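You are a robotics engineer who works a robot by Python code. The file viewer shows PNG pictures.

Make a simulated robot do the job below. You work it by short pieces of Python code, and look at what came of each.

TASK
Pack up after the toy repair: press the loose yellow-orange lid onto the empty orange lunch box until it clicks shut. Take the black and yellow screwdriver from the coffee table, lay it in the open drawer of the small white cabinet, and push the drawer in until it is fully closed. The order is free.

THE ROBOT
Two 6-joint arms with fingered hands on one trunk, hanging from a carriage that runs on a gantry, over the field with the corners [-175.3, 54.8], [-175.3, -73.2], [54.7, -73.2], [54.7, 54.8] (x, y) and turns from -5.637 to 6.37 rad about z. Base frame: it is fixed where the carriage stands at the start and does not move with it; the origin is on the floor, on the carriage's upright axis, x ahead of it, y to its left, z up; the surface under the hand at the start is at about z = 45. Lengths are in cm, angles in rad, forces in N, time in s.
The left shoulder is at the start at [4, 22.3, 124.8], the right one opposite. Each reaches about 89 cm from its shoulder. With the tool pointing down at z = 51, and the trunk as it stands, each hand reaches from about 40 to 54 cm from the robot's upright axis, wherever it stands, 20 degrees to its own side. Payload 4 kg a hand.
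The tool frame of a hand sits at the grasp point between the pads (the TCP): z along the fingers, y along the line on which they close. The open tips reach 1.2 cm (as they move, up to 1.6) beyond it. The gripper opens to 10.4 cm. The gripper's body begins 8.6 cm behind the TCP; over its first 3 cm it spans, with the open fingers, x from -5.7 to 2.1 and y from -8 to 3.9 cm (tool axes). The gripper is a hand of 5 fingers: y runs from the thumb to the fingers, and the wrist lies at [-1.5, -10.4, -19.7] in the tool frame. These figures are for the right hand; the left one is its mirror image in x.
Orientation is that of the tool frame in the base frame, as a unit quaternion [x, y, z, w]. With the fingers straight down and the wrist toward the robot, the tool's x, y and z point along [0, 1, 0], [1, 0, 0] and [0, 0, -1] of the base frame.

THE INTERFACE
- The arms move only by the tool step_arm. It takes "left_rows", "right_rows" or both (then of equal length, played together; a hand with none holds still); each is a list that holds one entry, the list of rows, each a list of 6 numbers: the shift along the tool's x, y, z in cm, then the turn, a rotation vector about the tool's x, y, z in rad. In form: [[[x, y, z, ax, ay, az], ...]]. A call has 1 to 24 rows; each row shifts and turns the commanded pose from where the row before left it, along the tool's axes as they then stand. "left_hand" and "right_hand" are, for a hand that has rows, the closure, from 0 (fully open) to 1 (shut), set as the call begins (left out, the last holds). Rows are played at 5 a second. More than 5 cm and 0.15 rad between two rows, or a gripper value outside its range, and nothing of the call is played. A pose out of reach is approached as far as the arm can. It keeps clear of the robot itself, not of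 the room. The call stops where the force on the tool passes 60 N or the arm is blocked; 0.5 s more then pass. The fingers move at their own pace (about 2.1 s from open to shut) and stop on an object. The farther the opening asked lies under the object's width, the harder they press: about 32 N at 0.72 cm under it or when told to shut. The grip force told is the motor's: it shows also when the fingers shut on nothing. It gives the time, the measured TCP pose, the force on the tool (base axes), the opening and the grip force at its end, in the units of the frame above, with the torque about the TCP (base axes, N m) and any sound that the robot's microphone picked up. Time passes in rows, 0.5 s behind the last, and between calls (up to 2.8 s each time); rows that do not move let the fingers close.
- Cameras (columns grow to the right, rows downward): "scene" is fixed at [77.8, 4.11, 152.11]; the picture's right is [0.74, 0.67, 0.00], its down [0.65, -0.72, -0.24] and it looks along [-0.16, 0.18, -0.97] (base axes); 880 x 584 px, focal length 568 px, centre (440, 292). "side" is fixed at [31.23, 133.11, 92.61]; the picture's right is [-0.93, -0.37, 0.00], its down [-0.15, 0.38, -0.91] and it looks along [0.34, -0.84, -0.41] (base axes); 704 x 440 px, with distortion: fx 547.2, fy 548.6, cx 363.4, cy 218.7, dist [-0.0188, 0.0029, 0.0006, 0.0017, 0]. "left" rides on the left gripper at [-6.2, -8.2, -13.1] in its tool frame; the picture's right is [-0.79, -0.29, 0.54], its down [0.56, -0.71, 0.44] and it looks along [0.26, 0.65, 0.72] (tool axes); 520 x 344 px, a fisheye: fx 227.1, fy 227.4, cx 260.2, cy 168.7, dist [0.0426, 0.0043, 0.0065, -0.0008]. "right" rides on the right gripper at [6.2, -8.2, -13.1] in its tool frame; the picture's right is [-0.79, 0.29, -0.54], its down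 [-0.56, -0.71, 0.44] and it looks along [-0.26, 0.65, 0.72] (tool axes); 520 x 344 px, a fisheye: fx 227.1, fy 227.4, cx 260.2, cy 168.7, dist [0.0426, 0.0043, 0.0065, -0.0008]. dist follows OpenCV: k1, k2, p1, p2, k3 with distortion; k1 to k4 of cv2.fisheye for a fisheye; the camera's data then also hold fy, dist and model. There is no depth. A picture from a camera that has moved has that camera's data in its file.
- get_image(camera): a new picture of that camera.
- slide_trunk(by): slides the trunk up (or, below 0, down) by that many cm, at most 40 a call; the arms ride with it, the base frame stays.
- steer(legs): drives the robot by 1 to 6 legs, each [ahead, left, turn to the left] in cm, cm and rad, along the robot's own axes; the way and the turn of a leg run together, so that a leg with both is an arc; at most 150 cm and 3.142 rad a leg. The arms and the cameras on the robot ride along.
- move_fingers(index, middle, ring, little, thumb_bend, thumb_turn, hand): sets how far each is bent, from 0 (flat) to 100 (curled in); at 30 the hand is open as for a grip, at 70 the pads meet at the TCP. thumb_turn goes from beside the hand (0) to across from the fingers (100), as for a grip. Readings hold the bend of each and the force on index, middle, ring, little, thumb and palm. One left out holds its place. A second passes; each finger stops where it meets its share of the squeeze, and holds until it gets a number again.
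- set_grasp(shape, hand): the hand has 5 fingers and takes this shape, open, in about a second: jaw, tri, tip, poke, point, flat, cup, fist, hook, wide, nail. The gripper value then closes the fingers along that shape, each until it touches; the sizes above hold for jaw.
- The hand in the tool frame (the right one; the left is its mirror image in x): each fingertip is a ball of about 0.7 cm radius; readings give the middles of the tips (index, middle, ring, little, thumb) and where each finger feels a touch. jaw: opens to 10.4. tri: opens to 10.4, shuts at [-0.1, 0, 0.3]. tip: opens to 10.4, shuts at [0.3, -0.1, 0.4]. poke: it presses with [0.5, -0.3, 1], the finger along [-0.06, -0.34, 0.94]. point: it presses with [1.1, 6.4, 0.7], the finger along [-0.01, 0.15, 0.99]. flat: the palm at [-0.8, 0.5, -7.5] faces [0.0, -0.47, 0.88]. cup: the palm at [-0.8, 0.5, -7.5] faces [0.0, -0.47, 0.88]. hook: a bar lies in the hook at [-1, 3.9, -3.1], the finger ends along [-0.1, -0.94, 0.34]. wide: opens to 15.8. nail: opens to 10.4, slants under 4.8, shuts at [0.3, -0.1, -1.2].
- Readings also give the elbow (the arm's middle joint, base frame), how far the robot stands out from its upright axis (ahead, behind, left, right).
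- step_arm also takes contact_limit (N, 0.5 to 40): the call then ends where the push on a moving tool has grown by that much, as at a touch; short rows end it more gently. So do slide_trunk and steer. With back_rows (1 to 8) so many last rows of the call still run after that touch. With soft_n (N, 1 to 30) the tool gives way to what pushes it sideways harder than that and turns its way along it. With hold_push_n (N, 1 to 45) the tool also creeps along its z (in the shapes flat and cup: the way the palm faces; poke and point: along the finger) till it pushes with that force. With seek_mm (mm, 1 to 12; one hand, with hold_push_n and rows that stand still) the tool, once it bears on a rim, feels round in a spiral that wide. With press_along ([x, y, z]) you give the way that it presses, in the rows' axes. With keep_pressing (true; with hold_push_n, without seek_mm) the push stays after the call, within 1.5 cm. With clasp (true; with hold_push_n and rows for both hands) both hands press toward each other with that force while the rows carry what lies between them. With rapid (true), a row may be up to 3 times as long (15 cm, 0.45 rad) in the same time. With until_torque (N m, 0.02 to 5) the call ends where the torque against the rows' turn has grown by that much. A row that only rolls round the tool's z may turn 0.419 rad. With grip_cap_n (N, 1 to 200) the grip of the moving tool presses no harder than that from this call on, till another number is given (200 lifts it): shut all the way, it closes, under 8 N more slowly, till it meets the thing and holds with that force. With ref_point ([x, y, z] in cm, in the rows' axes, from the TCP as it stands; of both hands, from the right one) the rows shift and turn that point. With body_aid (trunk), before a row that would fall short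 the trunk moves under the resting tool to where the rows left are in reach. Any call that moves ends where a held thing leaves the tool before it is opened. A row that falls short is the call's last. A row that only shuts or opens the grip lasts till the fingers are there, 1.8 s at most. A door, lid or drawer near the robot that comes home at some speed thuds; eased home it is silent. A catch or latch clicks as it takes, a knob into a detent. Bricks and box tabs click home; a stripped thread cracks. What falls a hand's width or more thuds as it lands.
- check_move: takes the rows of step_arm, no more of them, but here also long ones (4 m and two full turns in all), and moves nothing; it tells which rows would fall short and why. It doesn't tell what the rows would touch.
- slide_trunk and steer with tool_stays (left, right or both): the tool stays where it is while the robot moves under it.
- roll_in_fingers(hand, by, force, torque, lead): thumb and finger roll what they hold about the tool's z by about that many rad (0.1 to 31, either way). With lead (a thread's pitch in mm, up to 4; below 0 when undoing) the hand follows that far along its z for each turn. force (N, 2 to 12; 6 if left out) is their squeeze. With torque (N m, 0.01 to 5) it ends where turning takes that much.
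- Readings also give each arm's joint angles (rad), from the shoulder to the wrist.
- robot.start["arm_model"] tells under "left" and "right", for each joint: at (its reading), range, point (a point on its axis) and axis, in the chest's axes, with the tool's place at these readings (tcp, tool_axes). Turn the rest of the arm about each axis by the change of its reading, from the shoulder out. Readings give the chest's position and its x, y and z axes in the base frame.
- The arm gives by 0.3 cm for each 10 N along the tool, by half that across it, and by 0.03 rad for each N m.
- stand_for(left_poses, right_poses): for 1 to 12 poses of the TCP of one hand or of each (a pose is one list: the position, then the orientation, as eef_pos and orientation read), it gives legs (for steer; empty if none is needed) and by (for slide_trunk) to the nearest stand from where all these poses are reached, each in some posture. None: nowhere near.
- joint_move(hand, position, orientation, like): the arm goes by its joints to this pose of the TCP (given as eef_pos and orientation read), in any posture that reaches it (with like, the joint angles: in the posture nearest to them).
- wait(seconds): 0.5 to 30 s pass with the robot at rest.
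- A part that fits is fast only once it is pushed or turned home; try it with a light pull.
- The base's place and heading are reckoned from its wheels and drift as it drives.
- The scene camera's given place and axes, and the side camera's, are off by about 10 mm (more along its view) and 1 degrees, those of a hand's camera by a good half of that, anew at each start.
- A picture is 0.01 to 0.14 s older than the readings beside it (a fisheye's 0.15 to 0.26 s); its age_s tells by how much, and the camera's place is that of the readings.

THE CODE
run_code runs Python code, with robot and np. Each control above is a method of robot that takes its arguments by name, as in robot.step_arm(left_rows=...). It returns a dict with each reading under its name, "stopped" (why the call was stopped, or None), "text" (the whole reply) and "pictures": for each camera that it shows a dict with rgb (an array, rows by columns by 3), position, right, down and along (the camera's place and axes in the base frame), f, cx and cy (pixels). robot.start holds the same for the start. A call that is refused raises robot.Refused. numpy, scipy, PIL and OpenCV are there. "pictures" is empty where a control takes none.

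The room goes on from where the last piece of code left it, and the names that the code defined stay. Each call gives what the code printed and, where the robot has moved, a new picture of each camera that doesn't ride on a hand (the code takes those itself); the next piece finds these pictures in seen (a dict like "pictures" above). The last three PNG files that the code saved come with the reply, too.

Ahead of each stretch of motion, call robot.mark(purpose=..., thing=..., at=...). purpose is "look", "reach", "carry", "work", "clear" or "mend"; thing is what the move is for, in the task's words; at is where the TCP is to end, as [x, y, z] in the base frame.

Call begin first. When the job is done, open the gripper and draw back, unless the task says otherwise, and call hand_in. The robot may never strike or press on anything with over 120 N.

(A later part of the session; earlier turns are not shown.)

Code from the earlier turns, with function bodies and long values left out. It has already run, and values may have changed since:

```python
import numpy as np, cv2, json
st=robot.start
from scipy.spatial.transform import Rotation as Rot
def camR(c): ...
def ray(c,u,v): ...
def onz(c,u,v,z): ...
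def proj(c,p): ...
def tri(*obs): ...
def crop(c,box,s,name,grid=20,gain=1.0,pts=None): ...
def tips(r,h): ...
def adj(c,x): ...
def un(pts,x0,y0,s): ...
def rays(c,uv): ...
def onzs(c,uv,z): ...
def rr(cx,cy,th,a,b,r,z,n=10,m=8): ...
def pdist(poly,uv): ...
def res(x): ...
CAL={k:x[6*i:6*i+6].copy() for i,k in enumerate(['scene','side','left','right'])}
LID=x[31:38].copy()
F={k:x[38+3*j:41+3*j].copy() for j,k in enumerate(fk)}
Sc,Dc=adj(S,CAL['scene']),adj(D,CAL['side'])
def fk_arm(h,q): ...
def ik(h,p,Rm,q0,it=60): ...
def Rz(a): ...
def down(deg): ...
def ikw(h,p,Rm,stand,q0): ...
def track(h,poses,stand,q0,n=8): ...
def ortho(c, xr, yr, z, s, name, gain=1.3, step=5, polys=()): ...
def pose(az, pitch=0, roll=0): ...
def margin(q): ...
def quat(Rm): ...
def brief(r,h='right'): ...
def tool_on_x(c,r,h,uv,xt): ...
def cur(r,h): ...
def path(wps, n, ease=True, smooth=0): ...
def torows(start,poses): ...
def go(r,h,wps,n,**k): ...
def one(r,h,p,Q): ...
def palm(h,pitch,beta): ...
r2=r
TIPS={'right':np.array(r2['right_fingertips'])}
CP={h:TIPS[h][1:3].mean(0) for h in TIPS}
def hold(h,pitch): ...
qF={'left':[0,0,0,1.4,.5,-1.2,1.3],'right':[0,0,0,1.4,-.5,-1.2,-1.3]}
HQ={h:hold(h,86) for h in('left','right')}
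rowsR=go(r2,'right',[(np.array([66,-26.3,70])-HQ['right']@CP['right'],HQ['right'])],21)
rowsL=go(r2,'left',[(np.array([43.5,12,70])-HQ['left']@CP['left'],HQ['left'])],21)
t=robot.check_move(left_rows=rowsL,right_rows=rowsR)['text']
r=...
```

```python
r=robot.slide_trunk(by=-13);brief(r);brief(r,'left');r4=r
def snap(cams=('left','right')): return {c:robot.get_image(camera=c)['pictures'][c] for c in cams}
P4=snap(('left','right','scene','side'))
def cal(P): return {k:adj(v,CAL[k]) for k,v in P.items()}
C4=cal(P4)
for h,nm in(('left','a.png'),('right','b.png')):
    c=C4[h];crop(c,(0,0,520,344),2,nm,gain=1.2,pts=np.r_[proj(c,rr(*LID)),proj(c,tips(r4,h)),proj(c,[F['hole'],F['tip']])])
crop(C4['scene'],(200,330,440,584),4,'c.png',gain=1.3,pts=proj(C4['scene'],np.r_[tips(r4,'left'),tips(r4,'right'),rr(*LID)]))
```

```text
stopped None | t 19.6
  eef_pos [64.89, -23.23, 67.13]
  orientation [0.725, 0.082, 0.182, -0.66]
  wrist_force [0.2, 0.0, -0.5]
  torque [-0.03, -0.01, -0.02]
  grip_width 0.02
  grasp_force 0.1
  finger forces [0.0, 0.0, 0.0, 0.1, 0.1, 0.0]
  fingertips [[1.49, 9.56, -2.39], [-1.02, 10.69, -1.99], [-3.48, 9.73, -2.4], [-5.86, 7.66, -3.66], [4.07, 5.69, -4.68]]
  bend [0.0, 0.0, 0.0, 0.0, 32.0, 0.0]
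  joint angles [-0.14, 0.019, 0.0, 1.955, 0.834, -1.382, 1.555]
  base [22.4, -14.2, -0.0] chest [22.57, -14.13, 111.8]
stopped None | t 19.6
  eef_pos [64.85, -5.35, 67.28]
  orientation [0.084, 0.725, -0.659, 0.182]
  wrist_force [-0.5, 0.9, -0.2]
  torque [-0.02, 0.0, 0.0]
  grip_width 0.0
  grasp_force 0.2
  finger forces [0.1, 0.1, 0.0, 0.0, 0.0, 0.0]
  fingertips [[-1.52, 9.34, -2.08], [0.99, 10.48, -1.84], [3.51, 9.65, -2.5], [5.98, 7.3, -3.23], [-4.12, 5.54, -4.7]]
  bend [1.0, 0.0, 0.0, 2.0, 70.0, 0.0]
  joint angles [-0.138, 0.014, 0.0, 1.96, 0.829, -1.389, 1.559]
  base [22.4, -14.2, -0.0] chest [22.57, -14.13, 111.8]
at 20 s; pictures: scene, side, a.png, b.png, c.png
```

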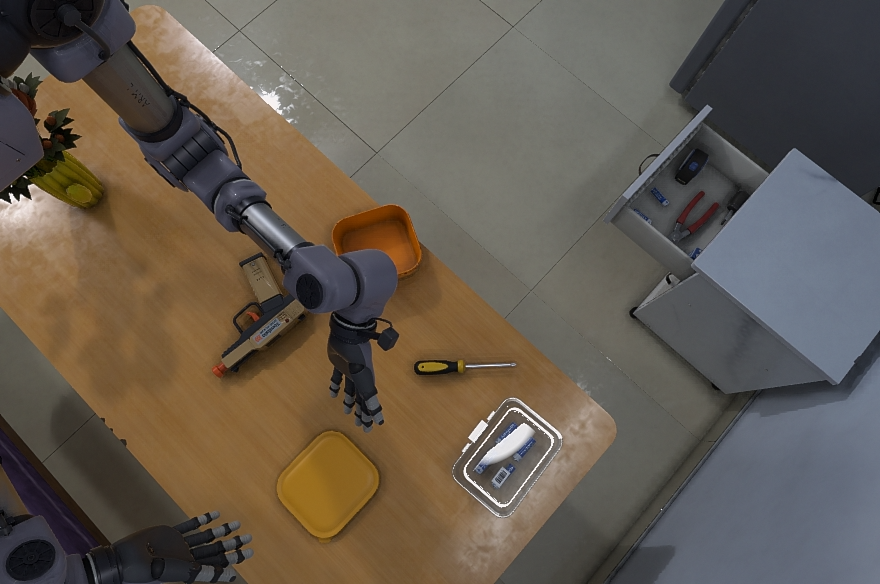

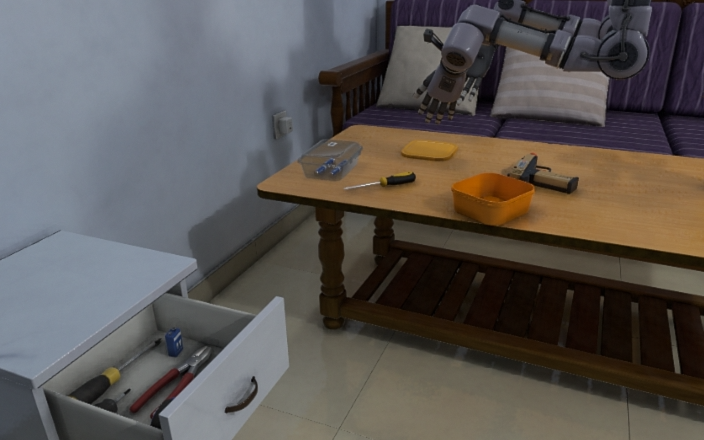

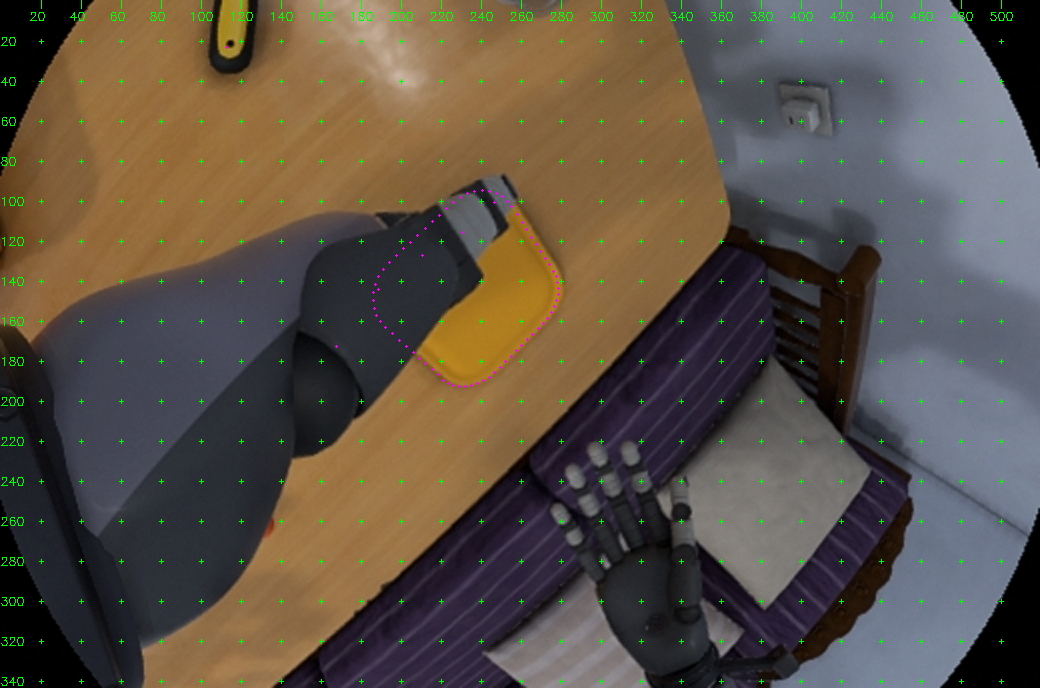

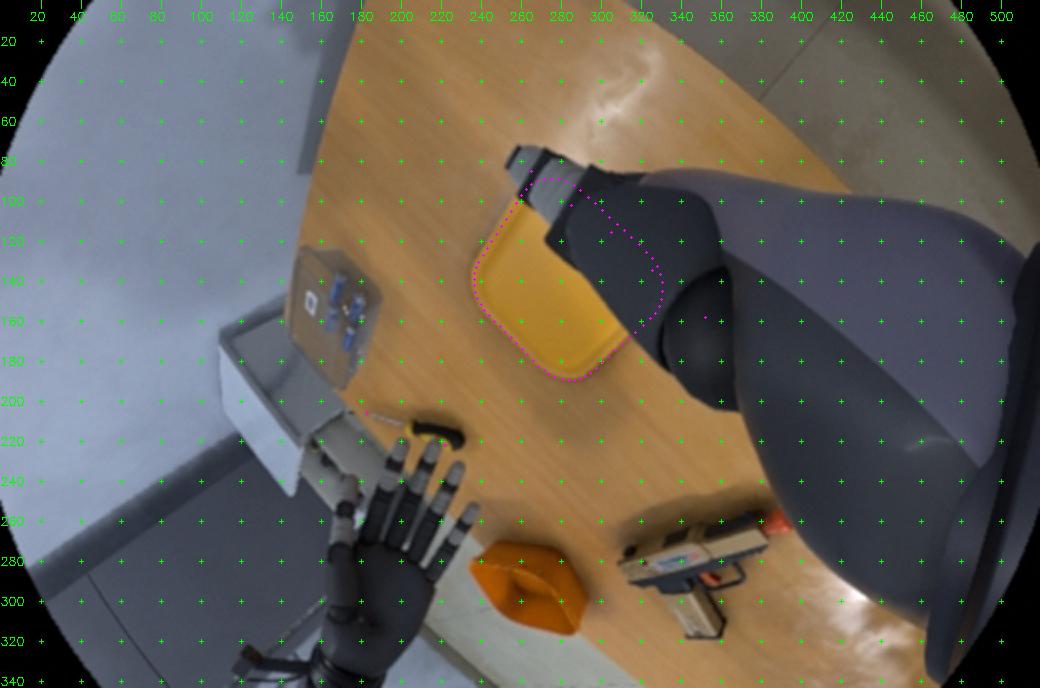

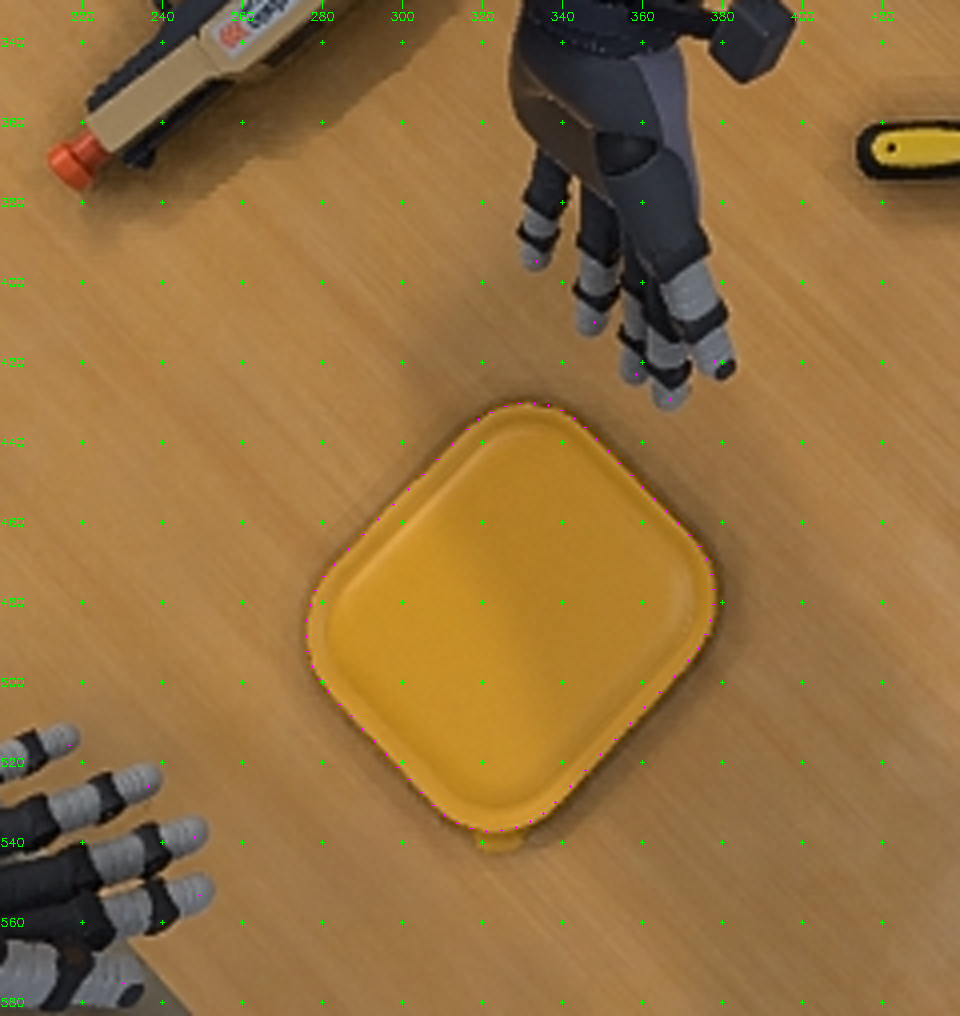

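```python
for h in TIPS: TIPS[h]=np.array(r4[h+'_fingertips']);CP[h]=TIPS[h][1:3].mean(0)
HQ={h:hold(h,86) for h in TIPS};SG={'left':1,'right':-1}
def cp(r,h): return tips(r,h)[1:3].mean(0)
def both(r,targets,n,Z=np.eye(3),**k):
    # targets: {hand:[contact points]}
    return {h+'_rows':go(r,h,[(np.array(t)-Z@HQ[h]@CP[h],Z@HQ[h]) for t in targets[h]],n,**k) for h in targets}
def show(r):
    print('stopped',r['stopped'],'t',r['clock'],{k:r[k] for k in r if k not in st and k!='text' and 'joints allow' not in k})
    for h in('left','right'): print(h,'tips',np.round(tips(r,h)[1:3],2).tolist(),'F',r[h+'_wrist_force'],'ff',r[h+'_finger forces'],'loc',r[h+'_fingertips'][1:3])
LC=np.array([69.6,-14.3])
rows=both(r4,{h:[[LC[0],LC[1]+SG[h]*9.6,50],[LC[0],LC[1]+SG[h]*9.2,46.6]] for h in SG},8,smooth=2)
t=robot.check_move(**rows)['text'];print(t)
assert 'short' not in t
r=robot.step_arm(**rows);show(r)
rows=both(r,{h:[[LC[0],LC[1]+SG[h]*9.1,45.3]] for h in SG},9,ease=False)
r=robot.step_arm(**rows,contact_limit=2.5);show(r);r5=r
P5=snap(('left','right','scene','side'));C5=cal(P5)
crop(C5['scene'],(250,400,410,570),6,'c.png',gain=1.3,pts=proj(C5['scene'],np.r_[tips(r,'left'),tips(r,'right'),rr(*LID)]))
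crop(C5['side'],(385,100,485,170),10,'b.png',gain=1.3,pts=proj(C5['side'],np.r_[tips(r,'left'),tips(r,'right')]))
```

```text
every row is in reach
left fingertips at the last pose, as now bent (base frame): [[72.8, -4.5, 48.4], [70.9, -5.0, 46.4], [68.2, -5.2, 46.5], [65.0, -5.1, 48.0], [73.4, -2.0, 53.0]]
right fingertips at the last pose, as now bent (base frame): [[72.7, -24.1, 48.5], [70.9, -23.5, 46.5], [68.2, -23.5, 46.5], [65.0, -24.2, 47.7], [73.4, -26.2, 53.2]]
stopped None t 21.8 {}
left tips [[70.92, -5.18, 46.67], [68.19, -5.17, 46.66]] F [-0.1, -0.6, -0.1] ff [0.0, 0.1, 0.0, 0.0, 0.0, 0.0] loc [[0.99, 10.48, -1.84], [3.51, 9.65, -2.5]]
right tips [[70.94, -23.56, 46.46], [68.27, -23.56, 46.44]] F [-0.6, 0.1, -0.5] ff [0.0, 0.0, 0.1, 0.0, 0.0, 0.1] loc [[-1.02, 10.69, -1.99], [-3.48, 9.73, -2.4]]
stopped stopped in row 6 (left hand): the force on the tool changed by as much as was asked; the commanded pose now lies on the row's line, as far along as the tool got t 23.5 {'left_touch': [None, [1.47, 11.38, -1.75], None, None, None], 'stopped in row 6 (left hand)': "the force on the tool changed by as much as was asked; the commanded pose now lies on the row's line, as far along as the tool got"}
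left tips [[71.05, -5.01, 45.99], [68.29, -5.04, 46.0]] F [-0.8, 0.3, 1.4] ff [0.0, 1.5, 0.0, 0.0, 0.0, 0.1] loc [[0.97, 10.51, -1.85], [3.51, 9.65, -2.5]]
right tips [[70.95, -23.36, 45.96], [68.26, -23.37, 45.84]] F [-0.4, -0.1, 0.4] ff [0.0, 0.0, 0.0, 0.1, 0.0, 0.1] loc [[-0.97, 10.58, -1.94], [-3.49, 9.72, -2.36]]
at 24 s; pictures: scene, side, c.png, b.png
```

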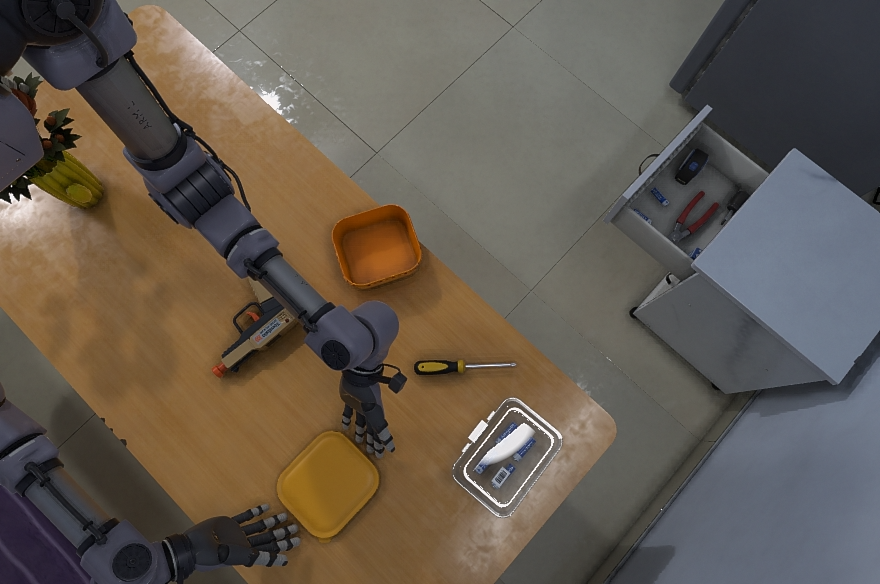

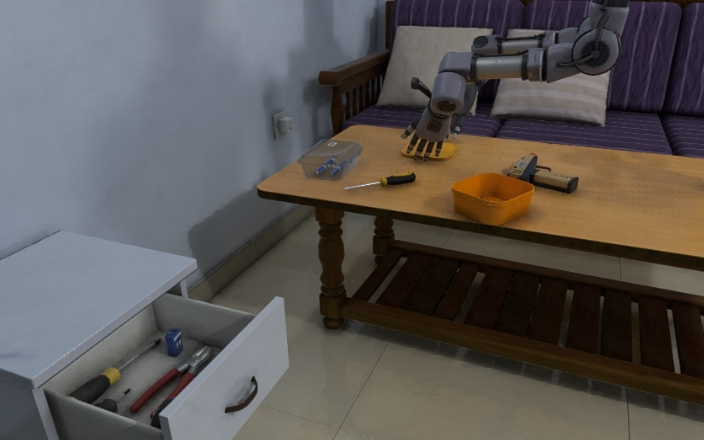

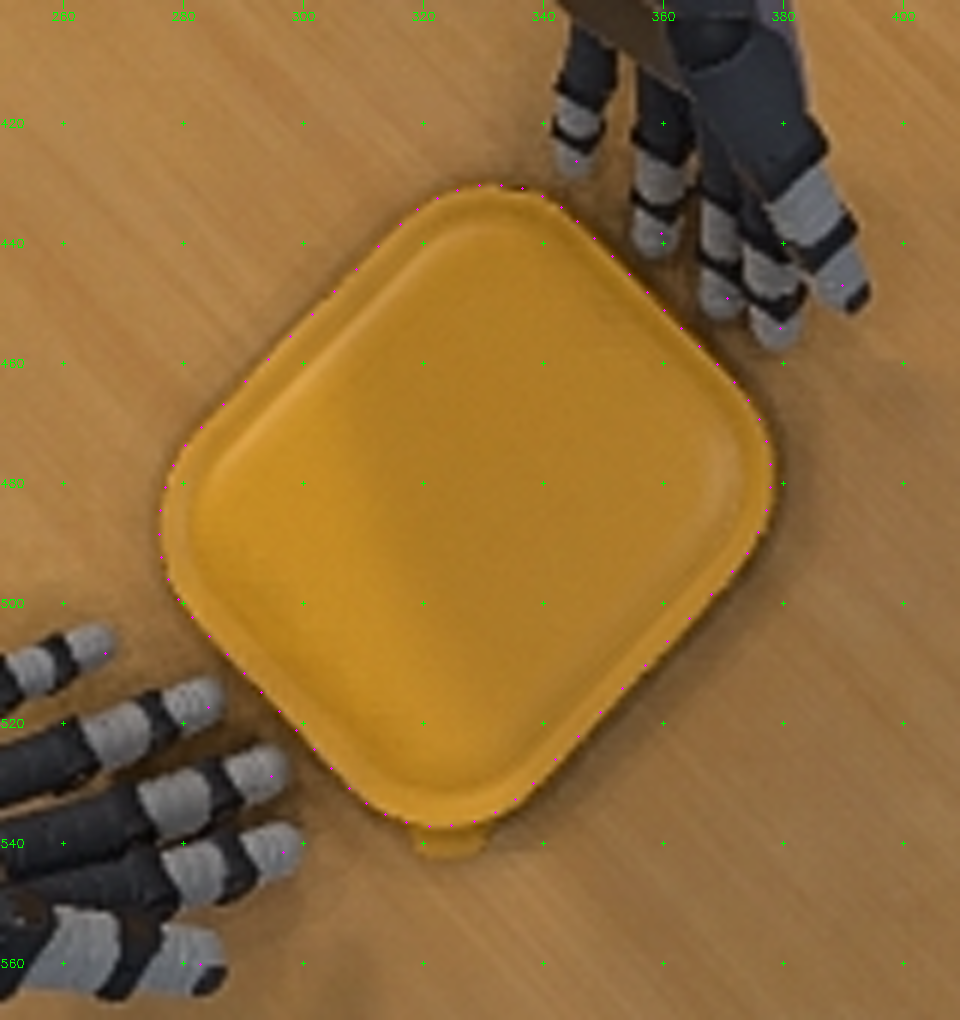

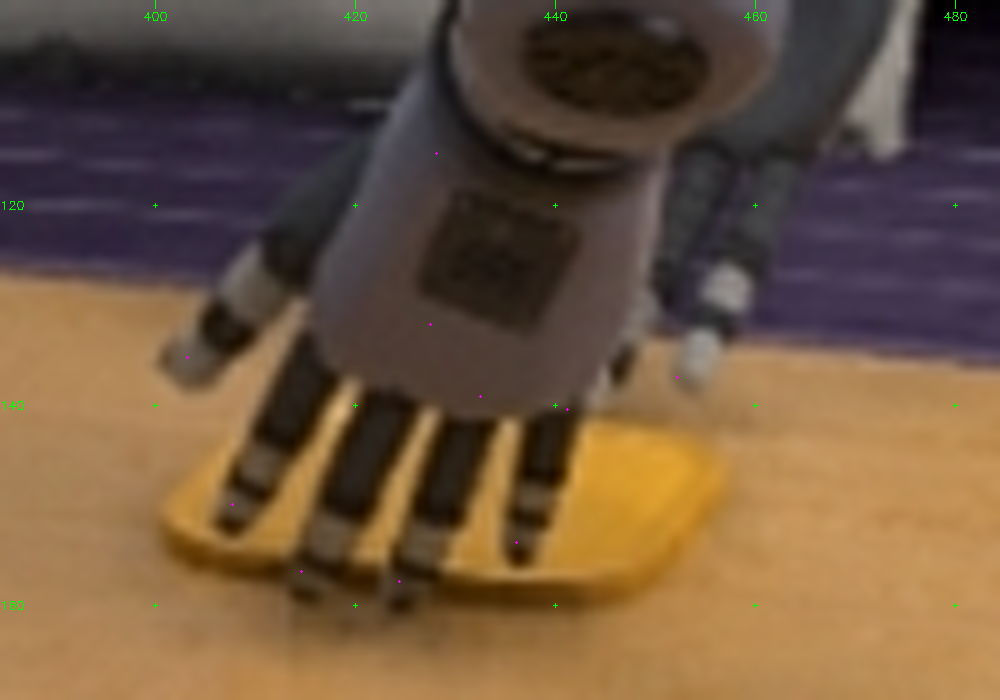

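```python
def shift(r,h,d,n,ease=False):
    p,Q=cur(r,h);return torows((p,Q),path([(p,Q),(p+np.array(d,float),Q)],n,ease=ease))
def refp(r,pt):
    p,Q=cur(r,'right');return [float(v) for v in Q.T@(np.array(pt)-p)]
Z6=[[[0.]*6]*9]
r=robot.step_arm(left_rows=Z6,right_rows=Z6,clasp=True,hold_push_n=4.5,ref_point=refp(r5,[69.6,-14.3,45.6]));show(r);r6=r
print(r['text'][:600])
P6=snap(('left','right','scene','side'));C6=cal(P6)
crop(C6['scene'],(250,400,410,570),6,'c.png',gain=1.3,pts=proj(C6['scene'],np.r_[tips(r,'left'),tips(r,'right'),rr(*LID)]))
crop(C6['left'],(150,40,370,260),4,'a.png',gain=1.3,pts=proj(C6['left'],np.r_[tips(r,'right')]))
crop(C6['right'],(150,40,370,260),4,'b.png',gain=1.3,pts=proj(C6['right'],np.r_[tips(r,'left')]))
```

```text
stopped None t 25.8 {'left_mean force': [0.03, 1.76, 3.38], 'left_touch': [None, [1.43, 11.34, -1.75], [3.56, 9.69, -1.96], None, None], 'right_mean force': [-0.13, -0.89, 0.36], 'right_touch': [None, [-1.06, 10.74, -1.52], [-3.58, 9.74, -1.86], None, None]}
left tips [[70.95, -5.85, 45.74], [68.17, -5.84, 45.8]] F [0.4, 2.6, 5.3] ff [0.1, 4.8, 1.9, 0.0, 0.1, 0.1] loc [[0.99, 10.65, -1.8], [3.53, 9.76, -2.49]]
right tips [[70.99, -22.54, 45.98], [68.36, -22.45, 45.93]] F [0.4, -2.0, 0.8] ff [0.0, 1.3, 1.3, 0.0, 0.0, 0.0] loc [[-1.04, 10.67, -2.09], [-3.49, 9.74, -2.41]]
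clock: 25.8
left_eef_pos: [69.09, -9.08, 55.93]
left_orientation: [0.034, 0.736, -0.648, 0.194]
left_wrist_force: [0.4, 2.6, 5.3]
left_mean force: [0.03, 1.76, 3.38]
left_torque: [0.47, -0.03, -0.02]
left_grip_width: 0.0
left_grasp_force: 0.0
left_shape: flat
left_bend: [1.0, 0.0, 0.0, 2.0, 70.0, 0.0]
left_finger forces: [0.1, 4.8, 1.9, 0.0, 0.1, 0.1]
left_fingertips: [[-1.53, 9.47, -2.18], [0.99, 10.65, -1.8], [3.53, 9.76, -2.49], [5.98, 7.3, -3.23], [-4.12, 5.54, -4.7]]
left_touch: [-, [1.43, 11.34, -1.75], [3.56, 9.69, -1.96], -, -]
left_joint angles: [0.002, -0.105, 0.0, 1.473, 0.742, -1.1
at 26 s; pictures: scene, side, c.png, a.png, b.png
```

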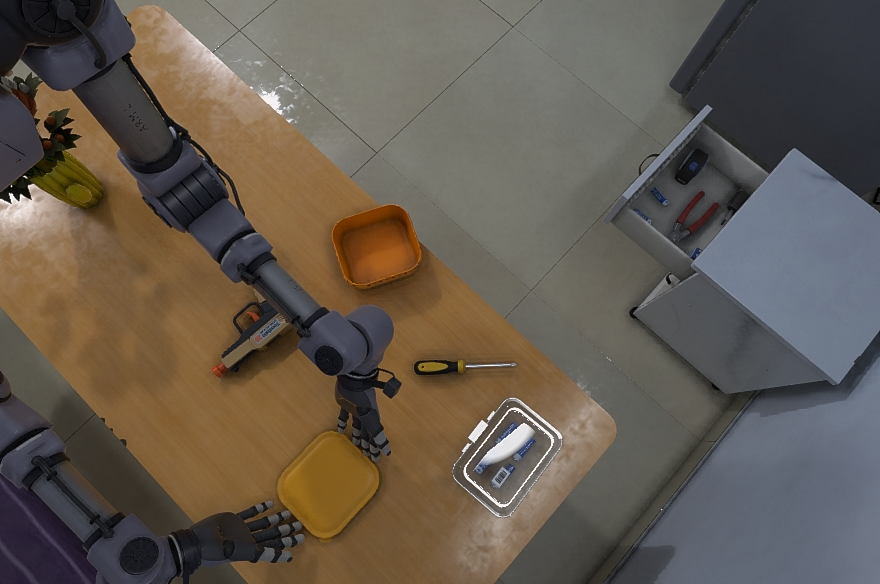

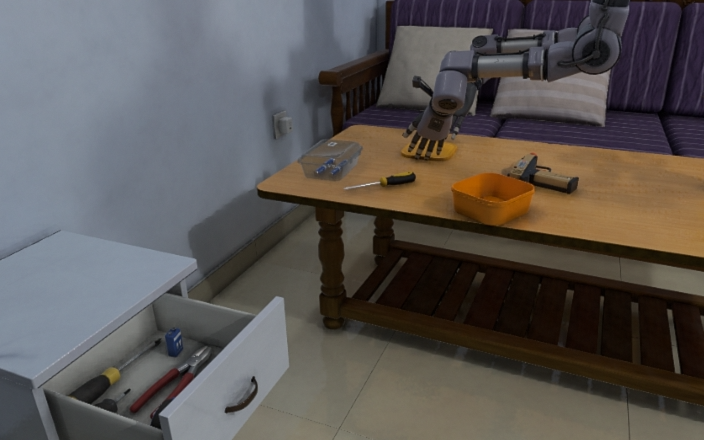

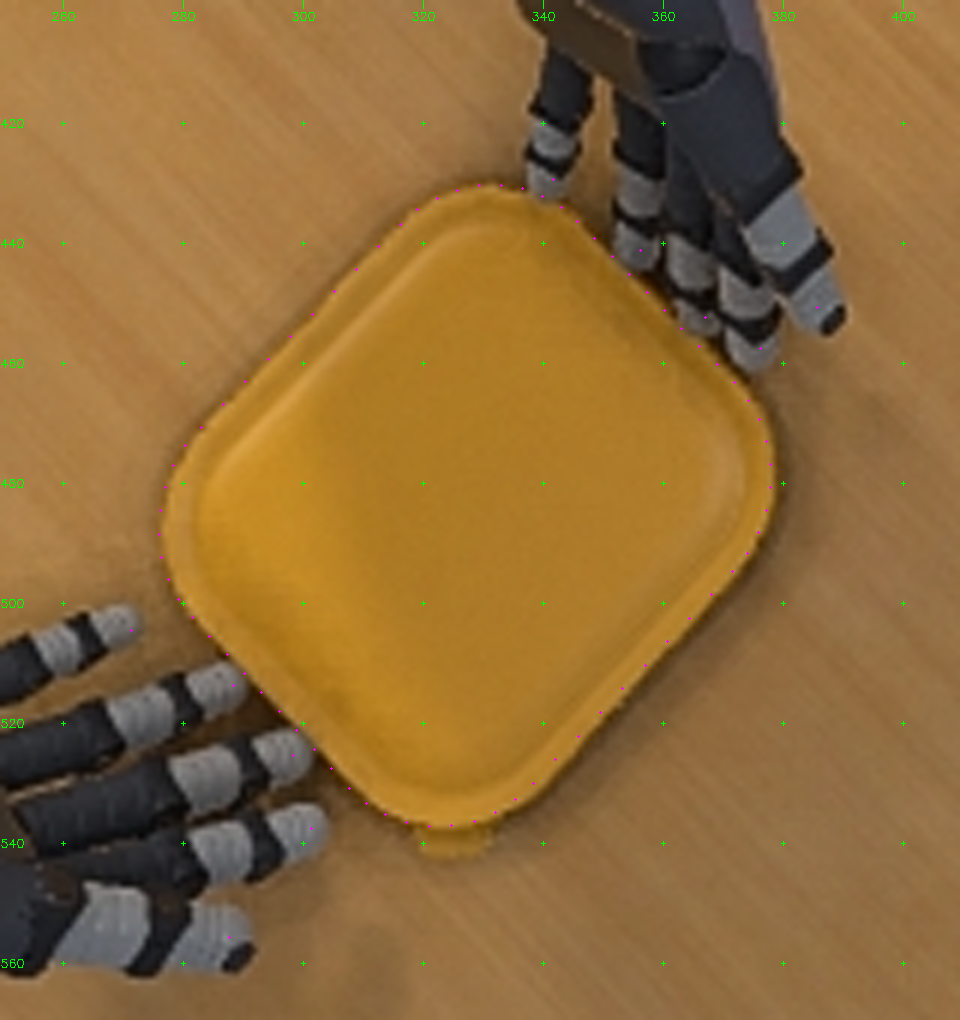

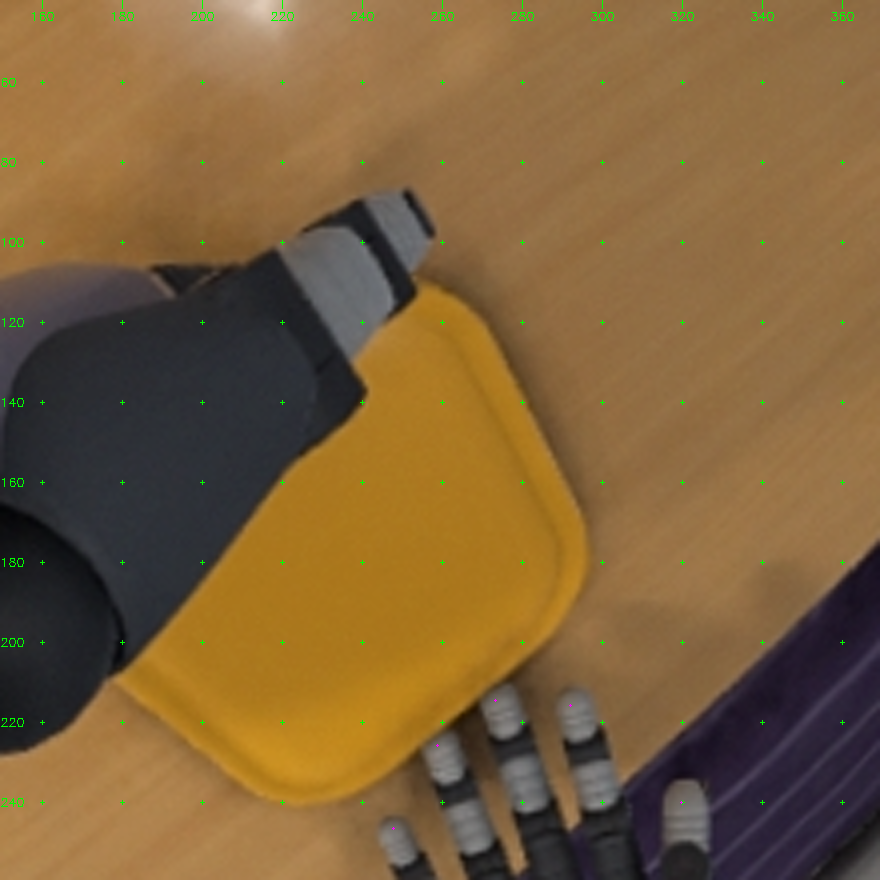

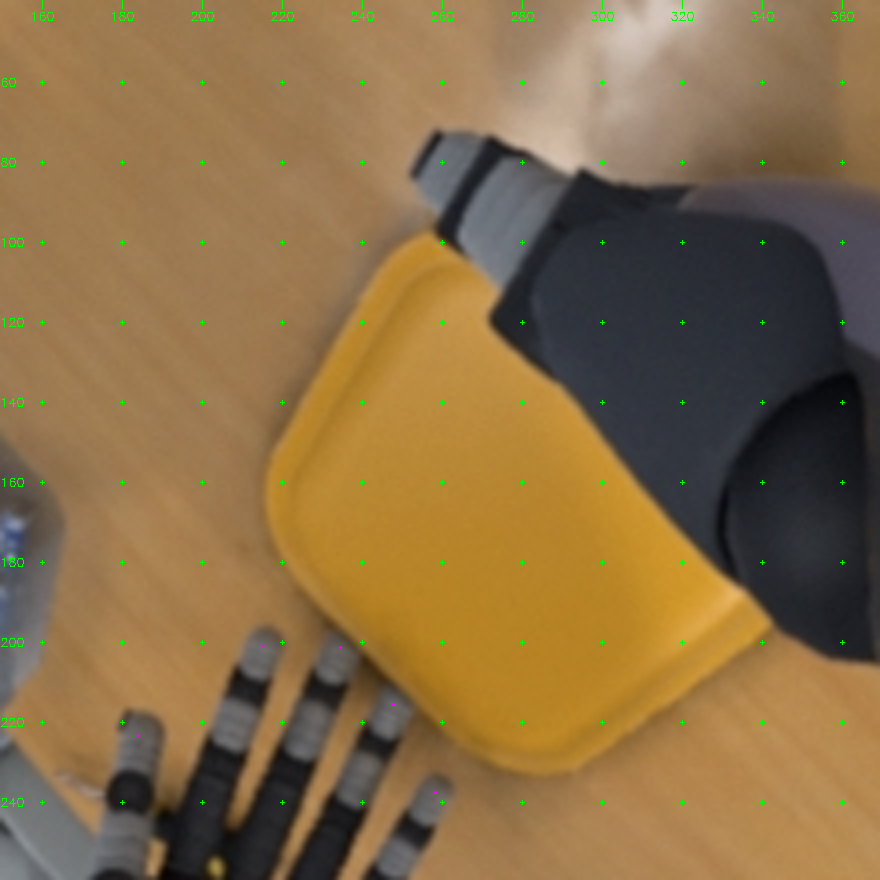

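```python
robot.mark(purpose='carry',thing='yellow-orange lid',at=[43.5,17.6,61.5])
def zrows(r,h,dz):
    p,Q=cur(r,h);return [[[float(v) for v in np.r_[Q.T@np.array([0,0,d]),0,0,0]] for d in dz]]
prof=[0,0,0,0.2,0.4,0.7,1.1,1.5,1.7,1.7,1.3,0.7,0.2,0,0]
pl=list(prof);pl[0]+=.15;pl[1]+=.12
r=robot.step_arm(left_rows=zrows(r6,'left',pl),right_rows=zrows(r6,'right',prof),clasp=True,hold_push_n=5,ref_point=refp(r6,[69.6,-14.2,45.6]));show(r);r7=r
P7=snap(('left','right','scene','side'));C7=cal(P7)
crop(C7['side'],(385,70,485,170),8,'c.png',gain=1.3,pts=proj(C7['side'],np.r_[tips(r,'left'),tips(r,'right')]))
crop(C7['left'],(150,40,370,260),4,'a.png',gain=1.3,pts=proj(C7['left'],np.r_[tips(r,'right')]))
crop(C7['right'],(150,40,370,260),4,'b.png',gain=1.3,pts=proj(C7['right'],np.r_[tips(r,'left')]))
```

```text
stopped None t 29.6 {'left_mean force': [-0.59, 4.85, -0.3], 'left_touch': [None, [1.06, 10.62, -1.24], [3.58, 9.71, -1.81], None, None], 'right_mean force': [0.49, -4.99, -0.44], 'right_touch': [None, [-1.17, 10.84, -1.41], [-3.65, 9.7, -1.92], None, None]}
left tips [[70.77, -5.79, 55.43], [68.07, -5.9, 55.41]] F [-0.4, 5.6, 0.6] ff [0.0, 0.9, 3.9, 0.1, 0.0, 0.1] loc [[0.99, 10.65, -1.8], [3.51, 9.84, -2.34]]
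right tips [[71.03, -22.38, 55.52], [68.35, -22.45, 55.39]] F [1.0, -4.5, -0.3] ff [0.1, 1.9, 2.6, 0.0, 0.0, 0.1] loc [[-0.99, 10.55, -1.87], [-3.49, 9.7, -2.35]]
at 30 s; pictures: scene, side, c.png, a.png, b.png
```

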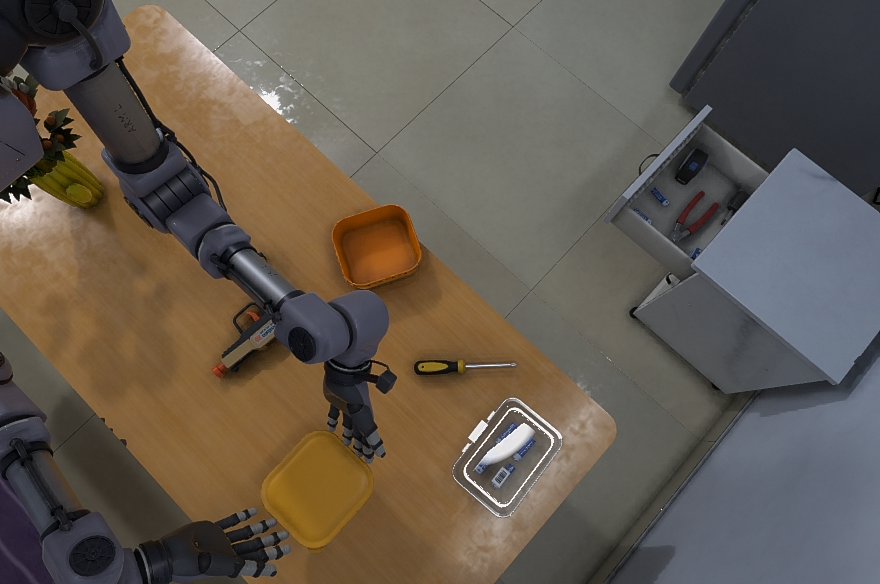

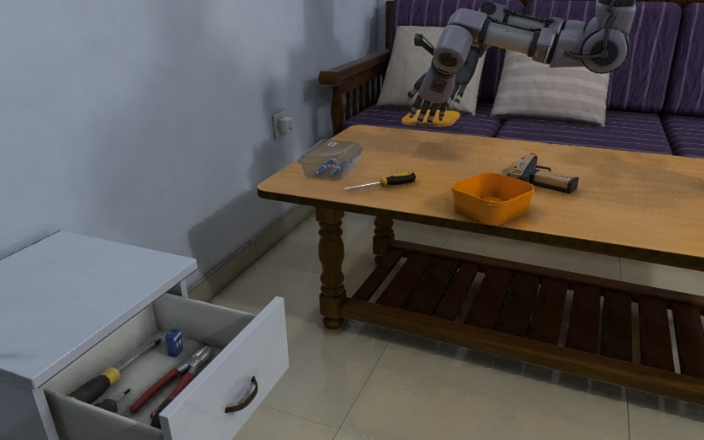

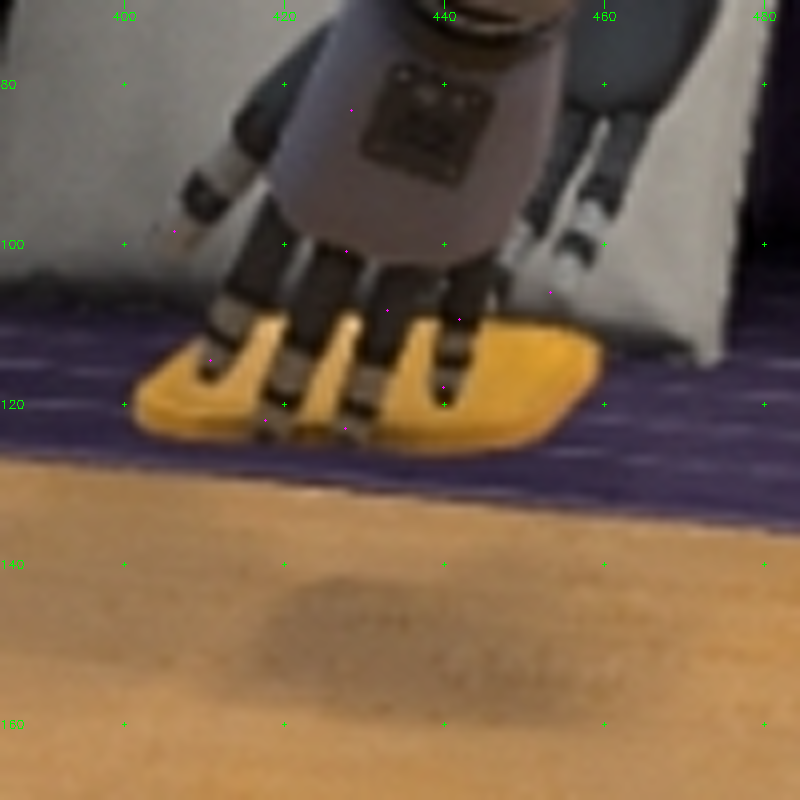

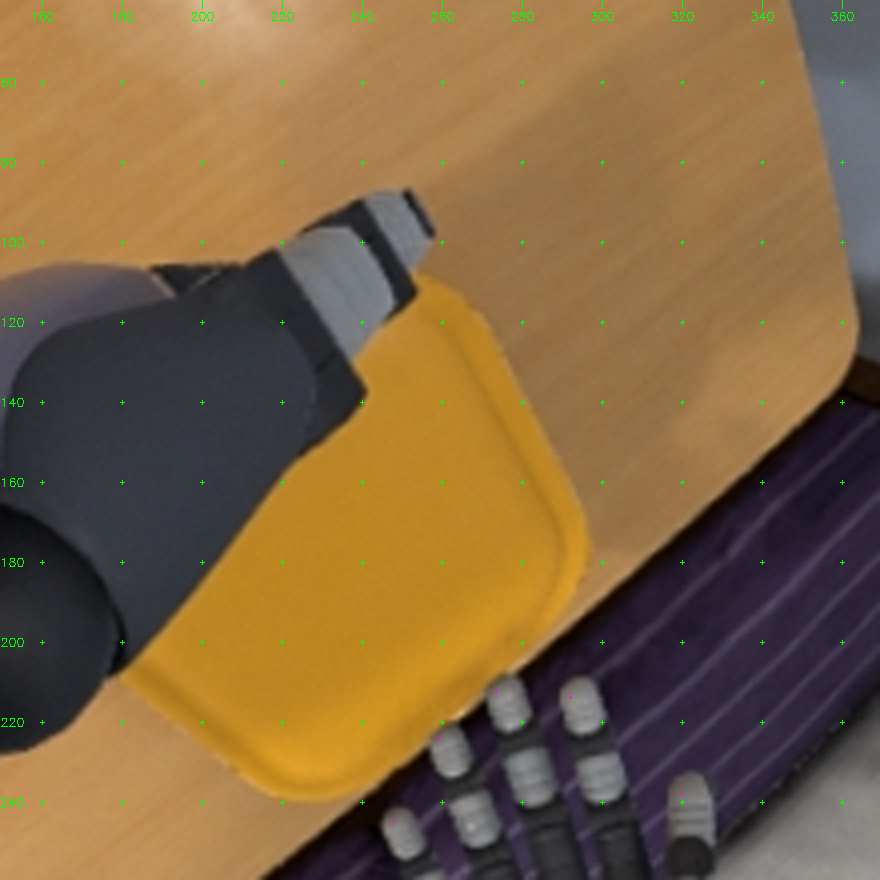

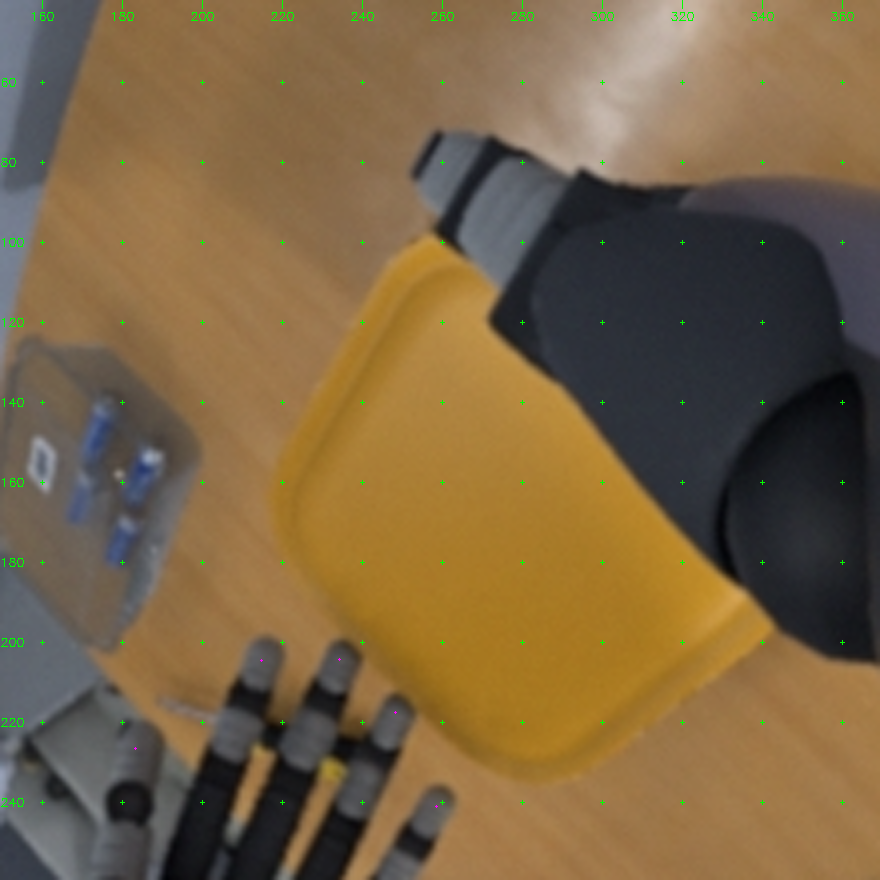

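```python
for uv in[(82,136),(70,108),(40,75),(10,110),(35,110),(20,195)]:
    print(uv,[np.round(onz(Sc,*uv,z),0).tolist() for z in(60,66,72,78)])
print(r7['right_elbow'],r7['left_elbow'],r7['chest position'],r7['chest axes'],r7['stands out'])
from scipy.ndimage import map_coordinates,gaussian_filter
def lidpts(x,dz=0,dims=None,n=7,m=7):
    a,b,rad=dims if dims is not None else LID[3:6]
    return Rot.from_euler('ZYX',x[3:6]).apply(rr(0,0,0,a,b,rad,dz,n,m))+x[:3]
def yellow(c):
    im=c['rgb'].astype(float);return gaussian_filter((im[...,0]+im[...,1]-2*im[...,2])/(im.sum(2)+30),0.6)
def edges(c,poly,w=4,fimg=None,minstep=.1):
    f=yellow(c) if fimg is None else fimg
    T=np.roll(poly,-1,0)-np.roll(poly,1,0);N=np.c_[T[:,1],-T[:,0]];N/=np.linalg.norm(N,axis=1)[:,None]
    if ((poly-poly.mean(0))*N).sum()<0:N=-N
    s=np.arange(-w,w+.01,.2);out=[];idx=[]
    for i,(p,n) in enumerate(zip(poly,N)):
        q=p+s[:,None]*n;v=map_coordinates(f,[q[:,1],q[:,0]],order=1,mode='nearest');g=-np.gradient(v);g=np.convolve(g,np.ones(5)/5,'same');k=g.argmax()
        if 3<k<len(s)-4 and v[max(k-8,0)]-v[min(k+8,len(s)-1)]>minstep: out.append(q[k]);idx.append(i)
    return np.array(out),idx
def sil(c,x,H=.85):
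    P=np.r_[proj(c,lidpts(x)),proj(c,lidpts(x,-H))].astype(np.float32);return cv2.convexHull(P)[:,0].astype(float)
xl=np.array([69.5,-14.15,55.4,0,0,0])
for k,nm,bx,s in(('scene','a.png',(245,415,395,565),6),('left','b.png',(165,90,315,250),6),('right','c.png',(205,85,355,245),6)):
    e,_=edges(C7[k],proj(C7[k],lidpts(xl)),5);crop(C7[k],bx,s,nm,grid=10,gain=1.3,pts=e)
```

```text
(82, 136) [[-3.0, -1.0, 60.0], [2.0, -1.0, 66.0], [8.0, -0.0, 72.0], [13.0, 0.0, 78.0]]
(70, 108) [[-9.0, 1.0, 60.0], [-3.0, 1.0, 66.0], [3.0, 1.0, 72.0], [8.0, 2.0, 78.0]]
(40, 75) [[-18.0, 1.0, 60.0], [-12.0, 1.0, 66.0], [-6.0, 2.0, 72.0], [1.0, 2.0, 78.0]]
(10, 110) [[-16.0, -7.0, 60.0], [-10.0, -6.0, 66.0], [-4.0, -5.0, 72.0], [2.0, -5.0, 78.0]]
(35, 110) [[-13.0, -4.0, 60.0], [-7.0, -3.0, 66.0], [-1.0, -3.0, 72.0], [5.0, -2.0, 78.0]]
(20, 195) [[-2.0, -15.0, 60.0], [4.0, -14.0, 66.0], [9.0, -13.0, 72.0], [14.0, -11.0, 78.0]]
[28.62, -32.59, 77.69] [28.11, 2.52, 77.45] [22.55, -14.13, 111.8] [[1.0, 0.0001, 0.0], [-0.0001, 1.0, 0.0], [0.0, 0.0, 1.0]] [52.2, 9.4, 28.6, 28.5]
at 30 s; pictures: a.png, b.png, c.png
```

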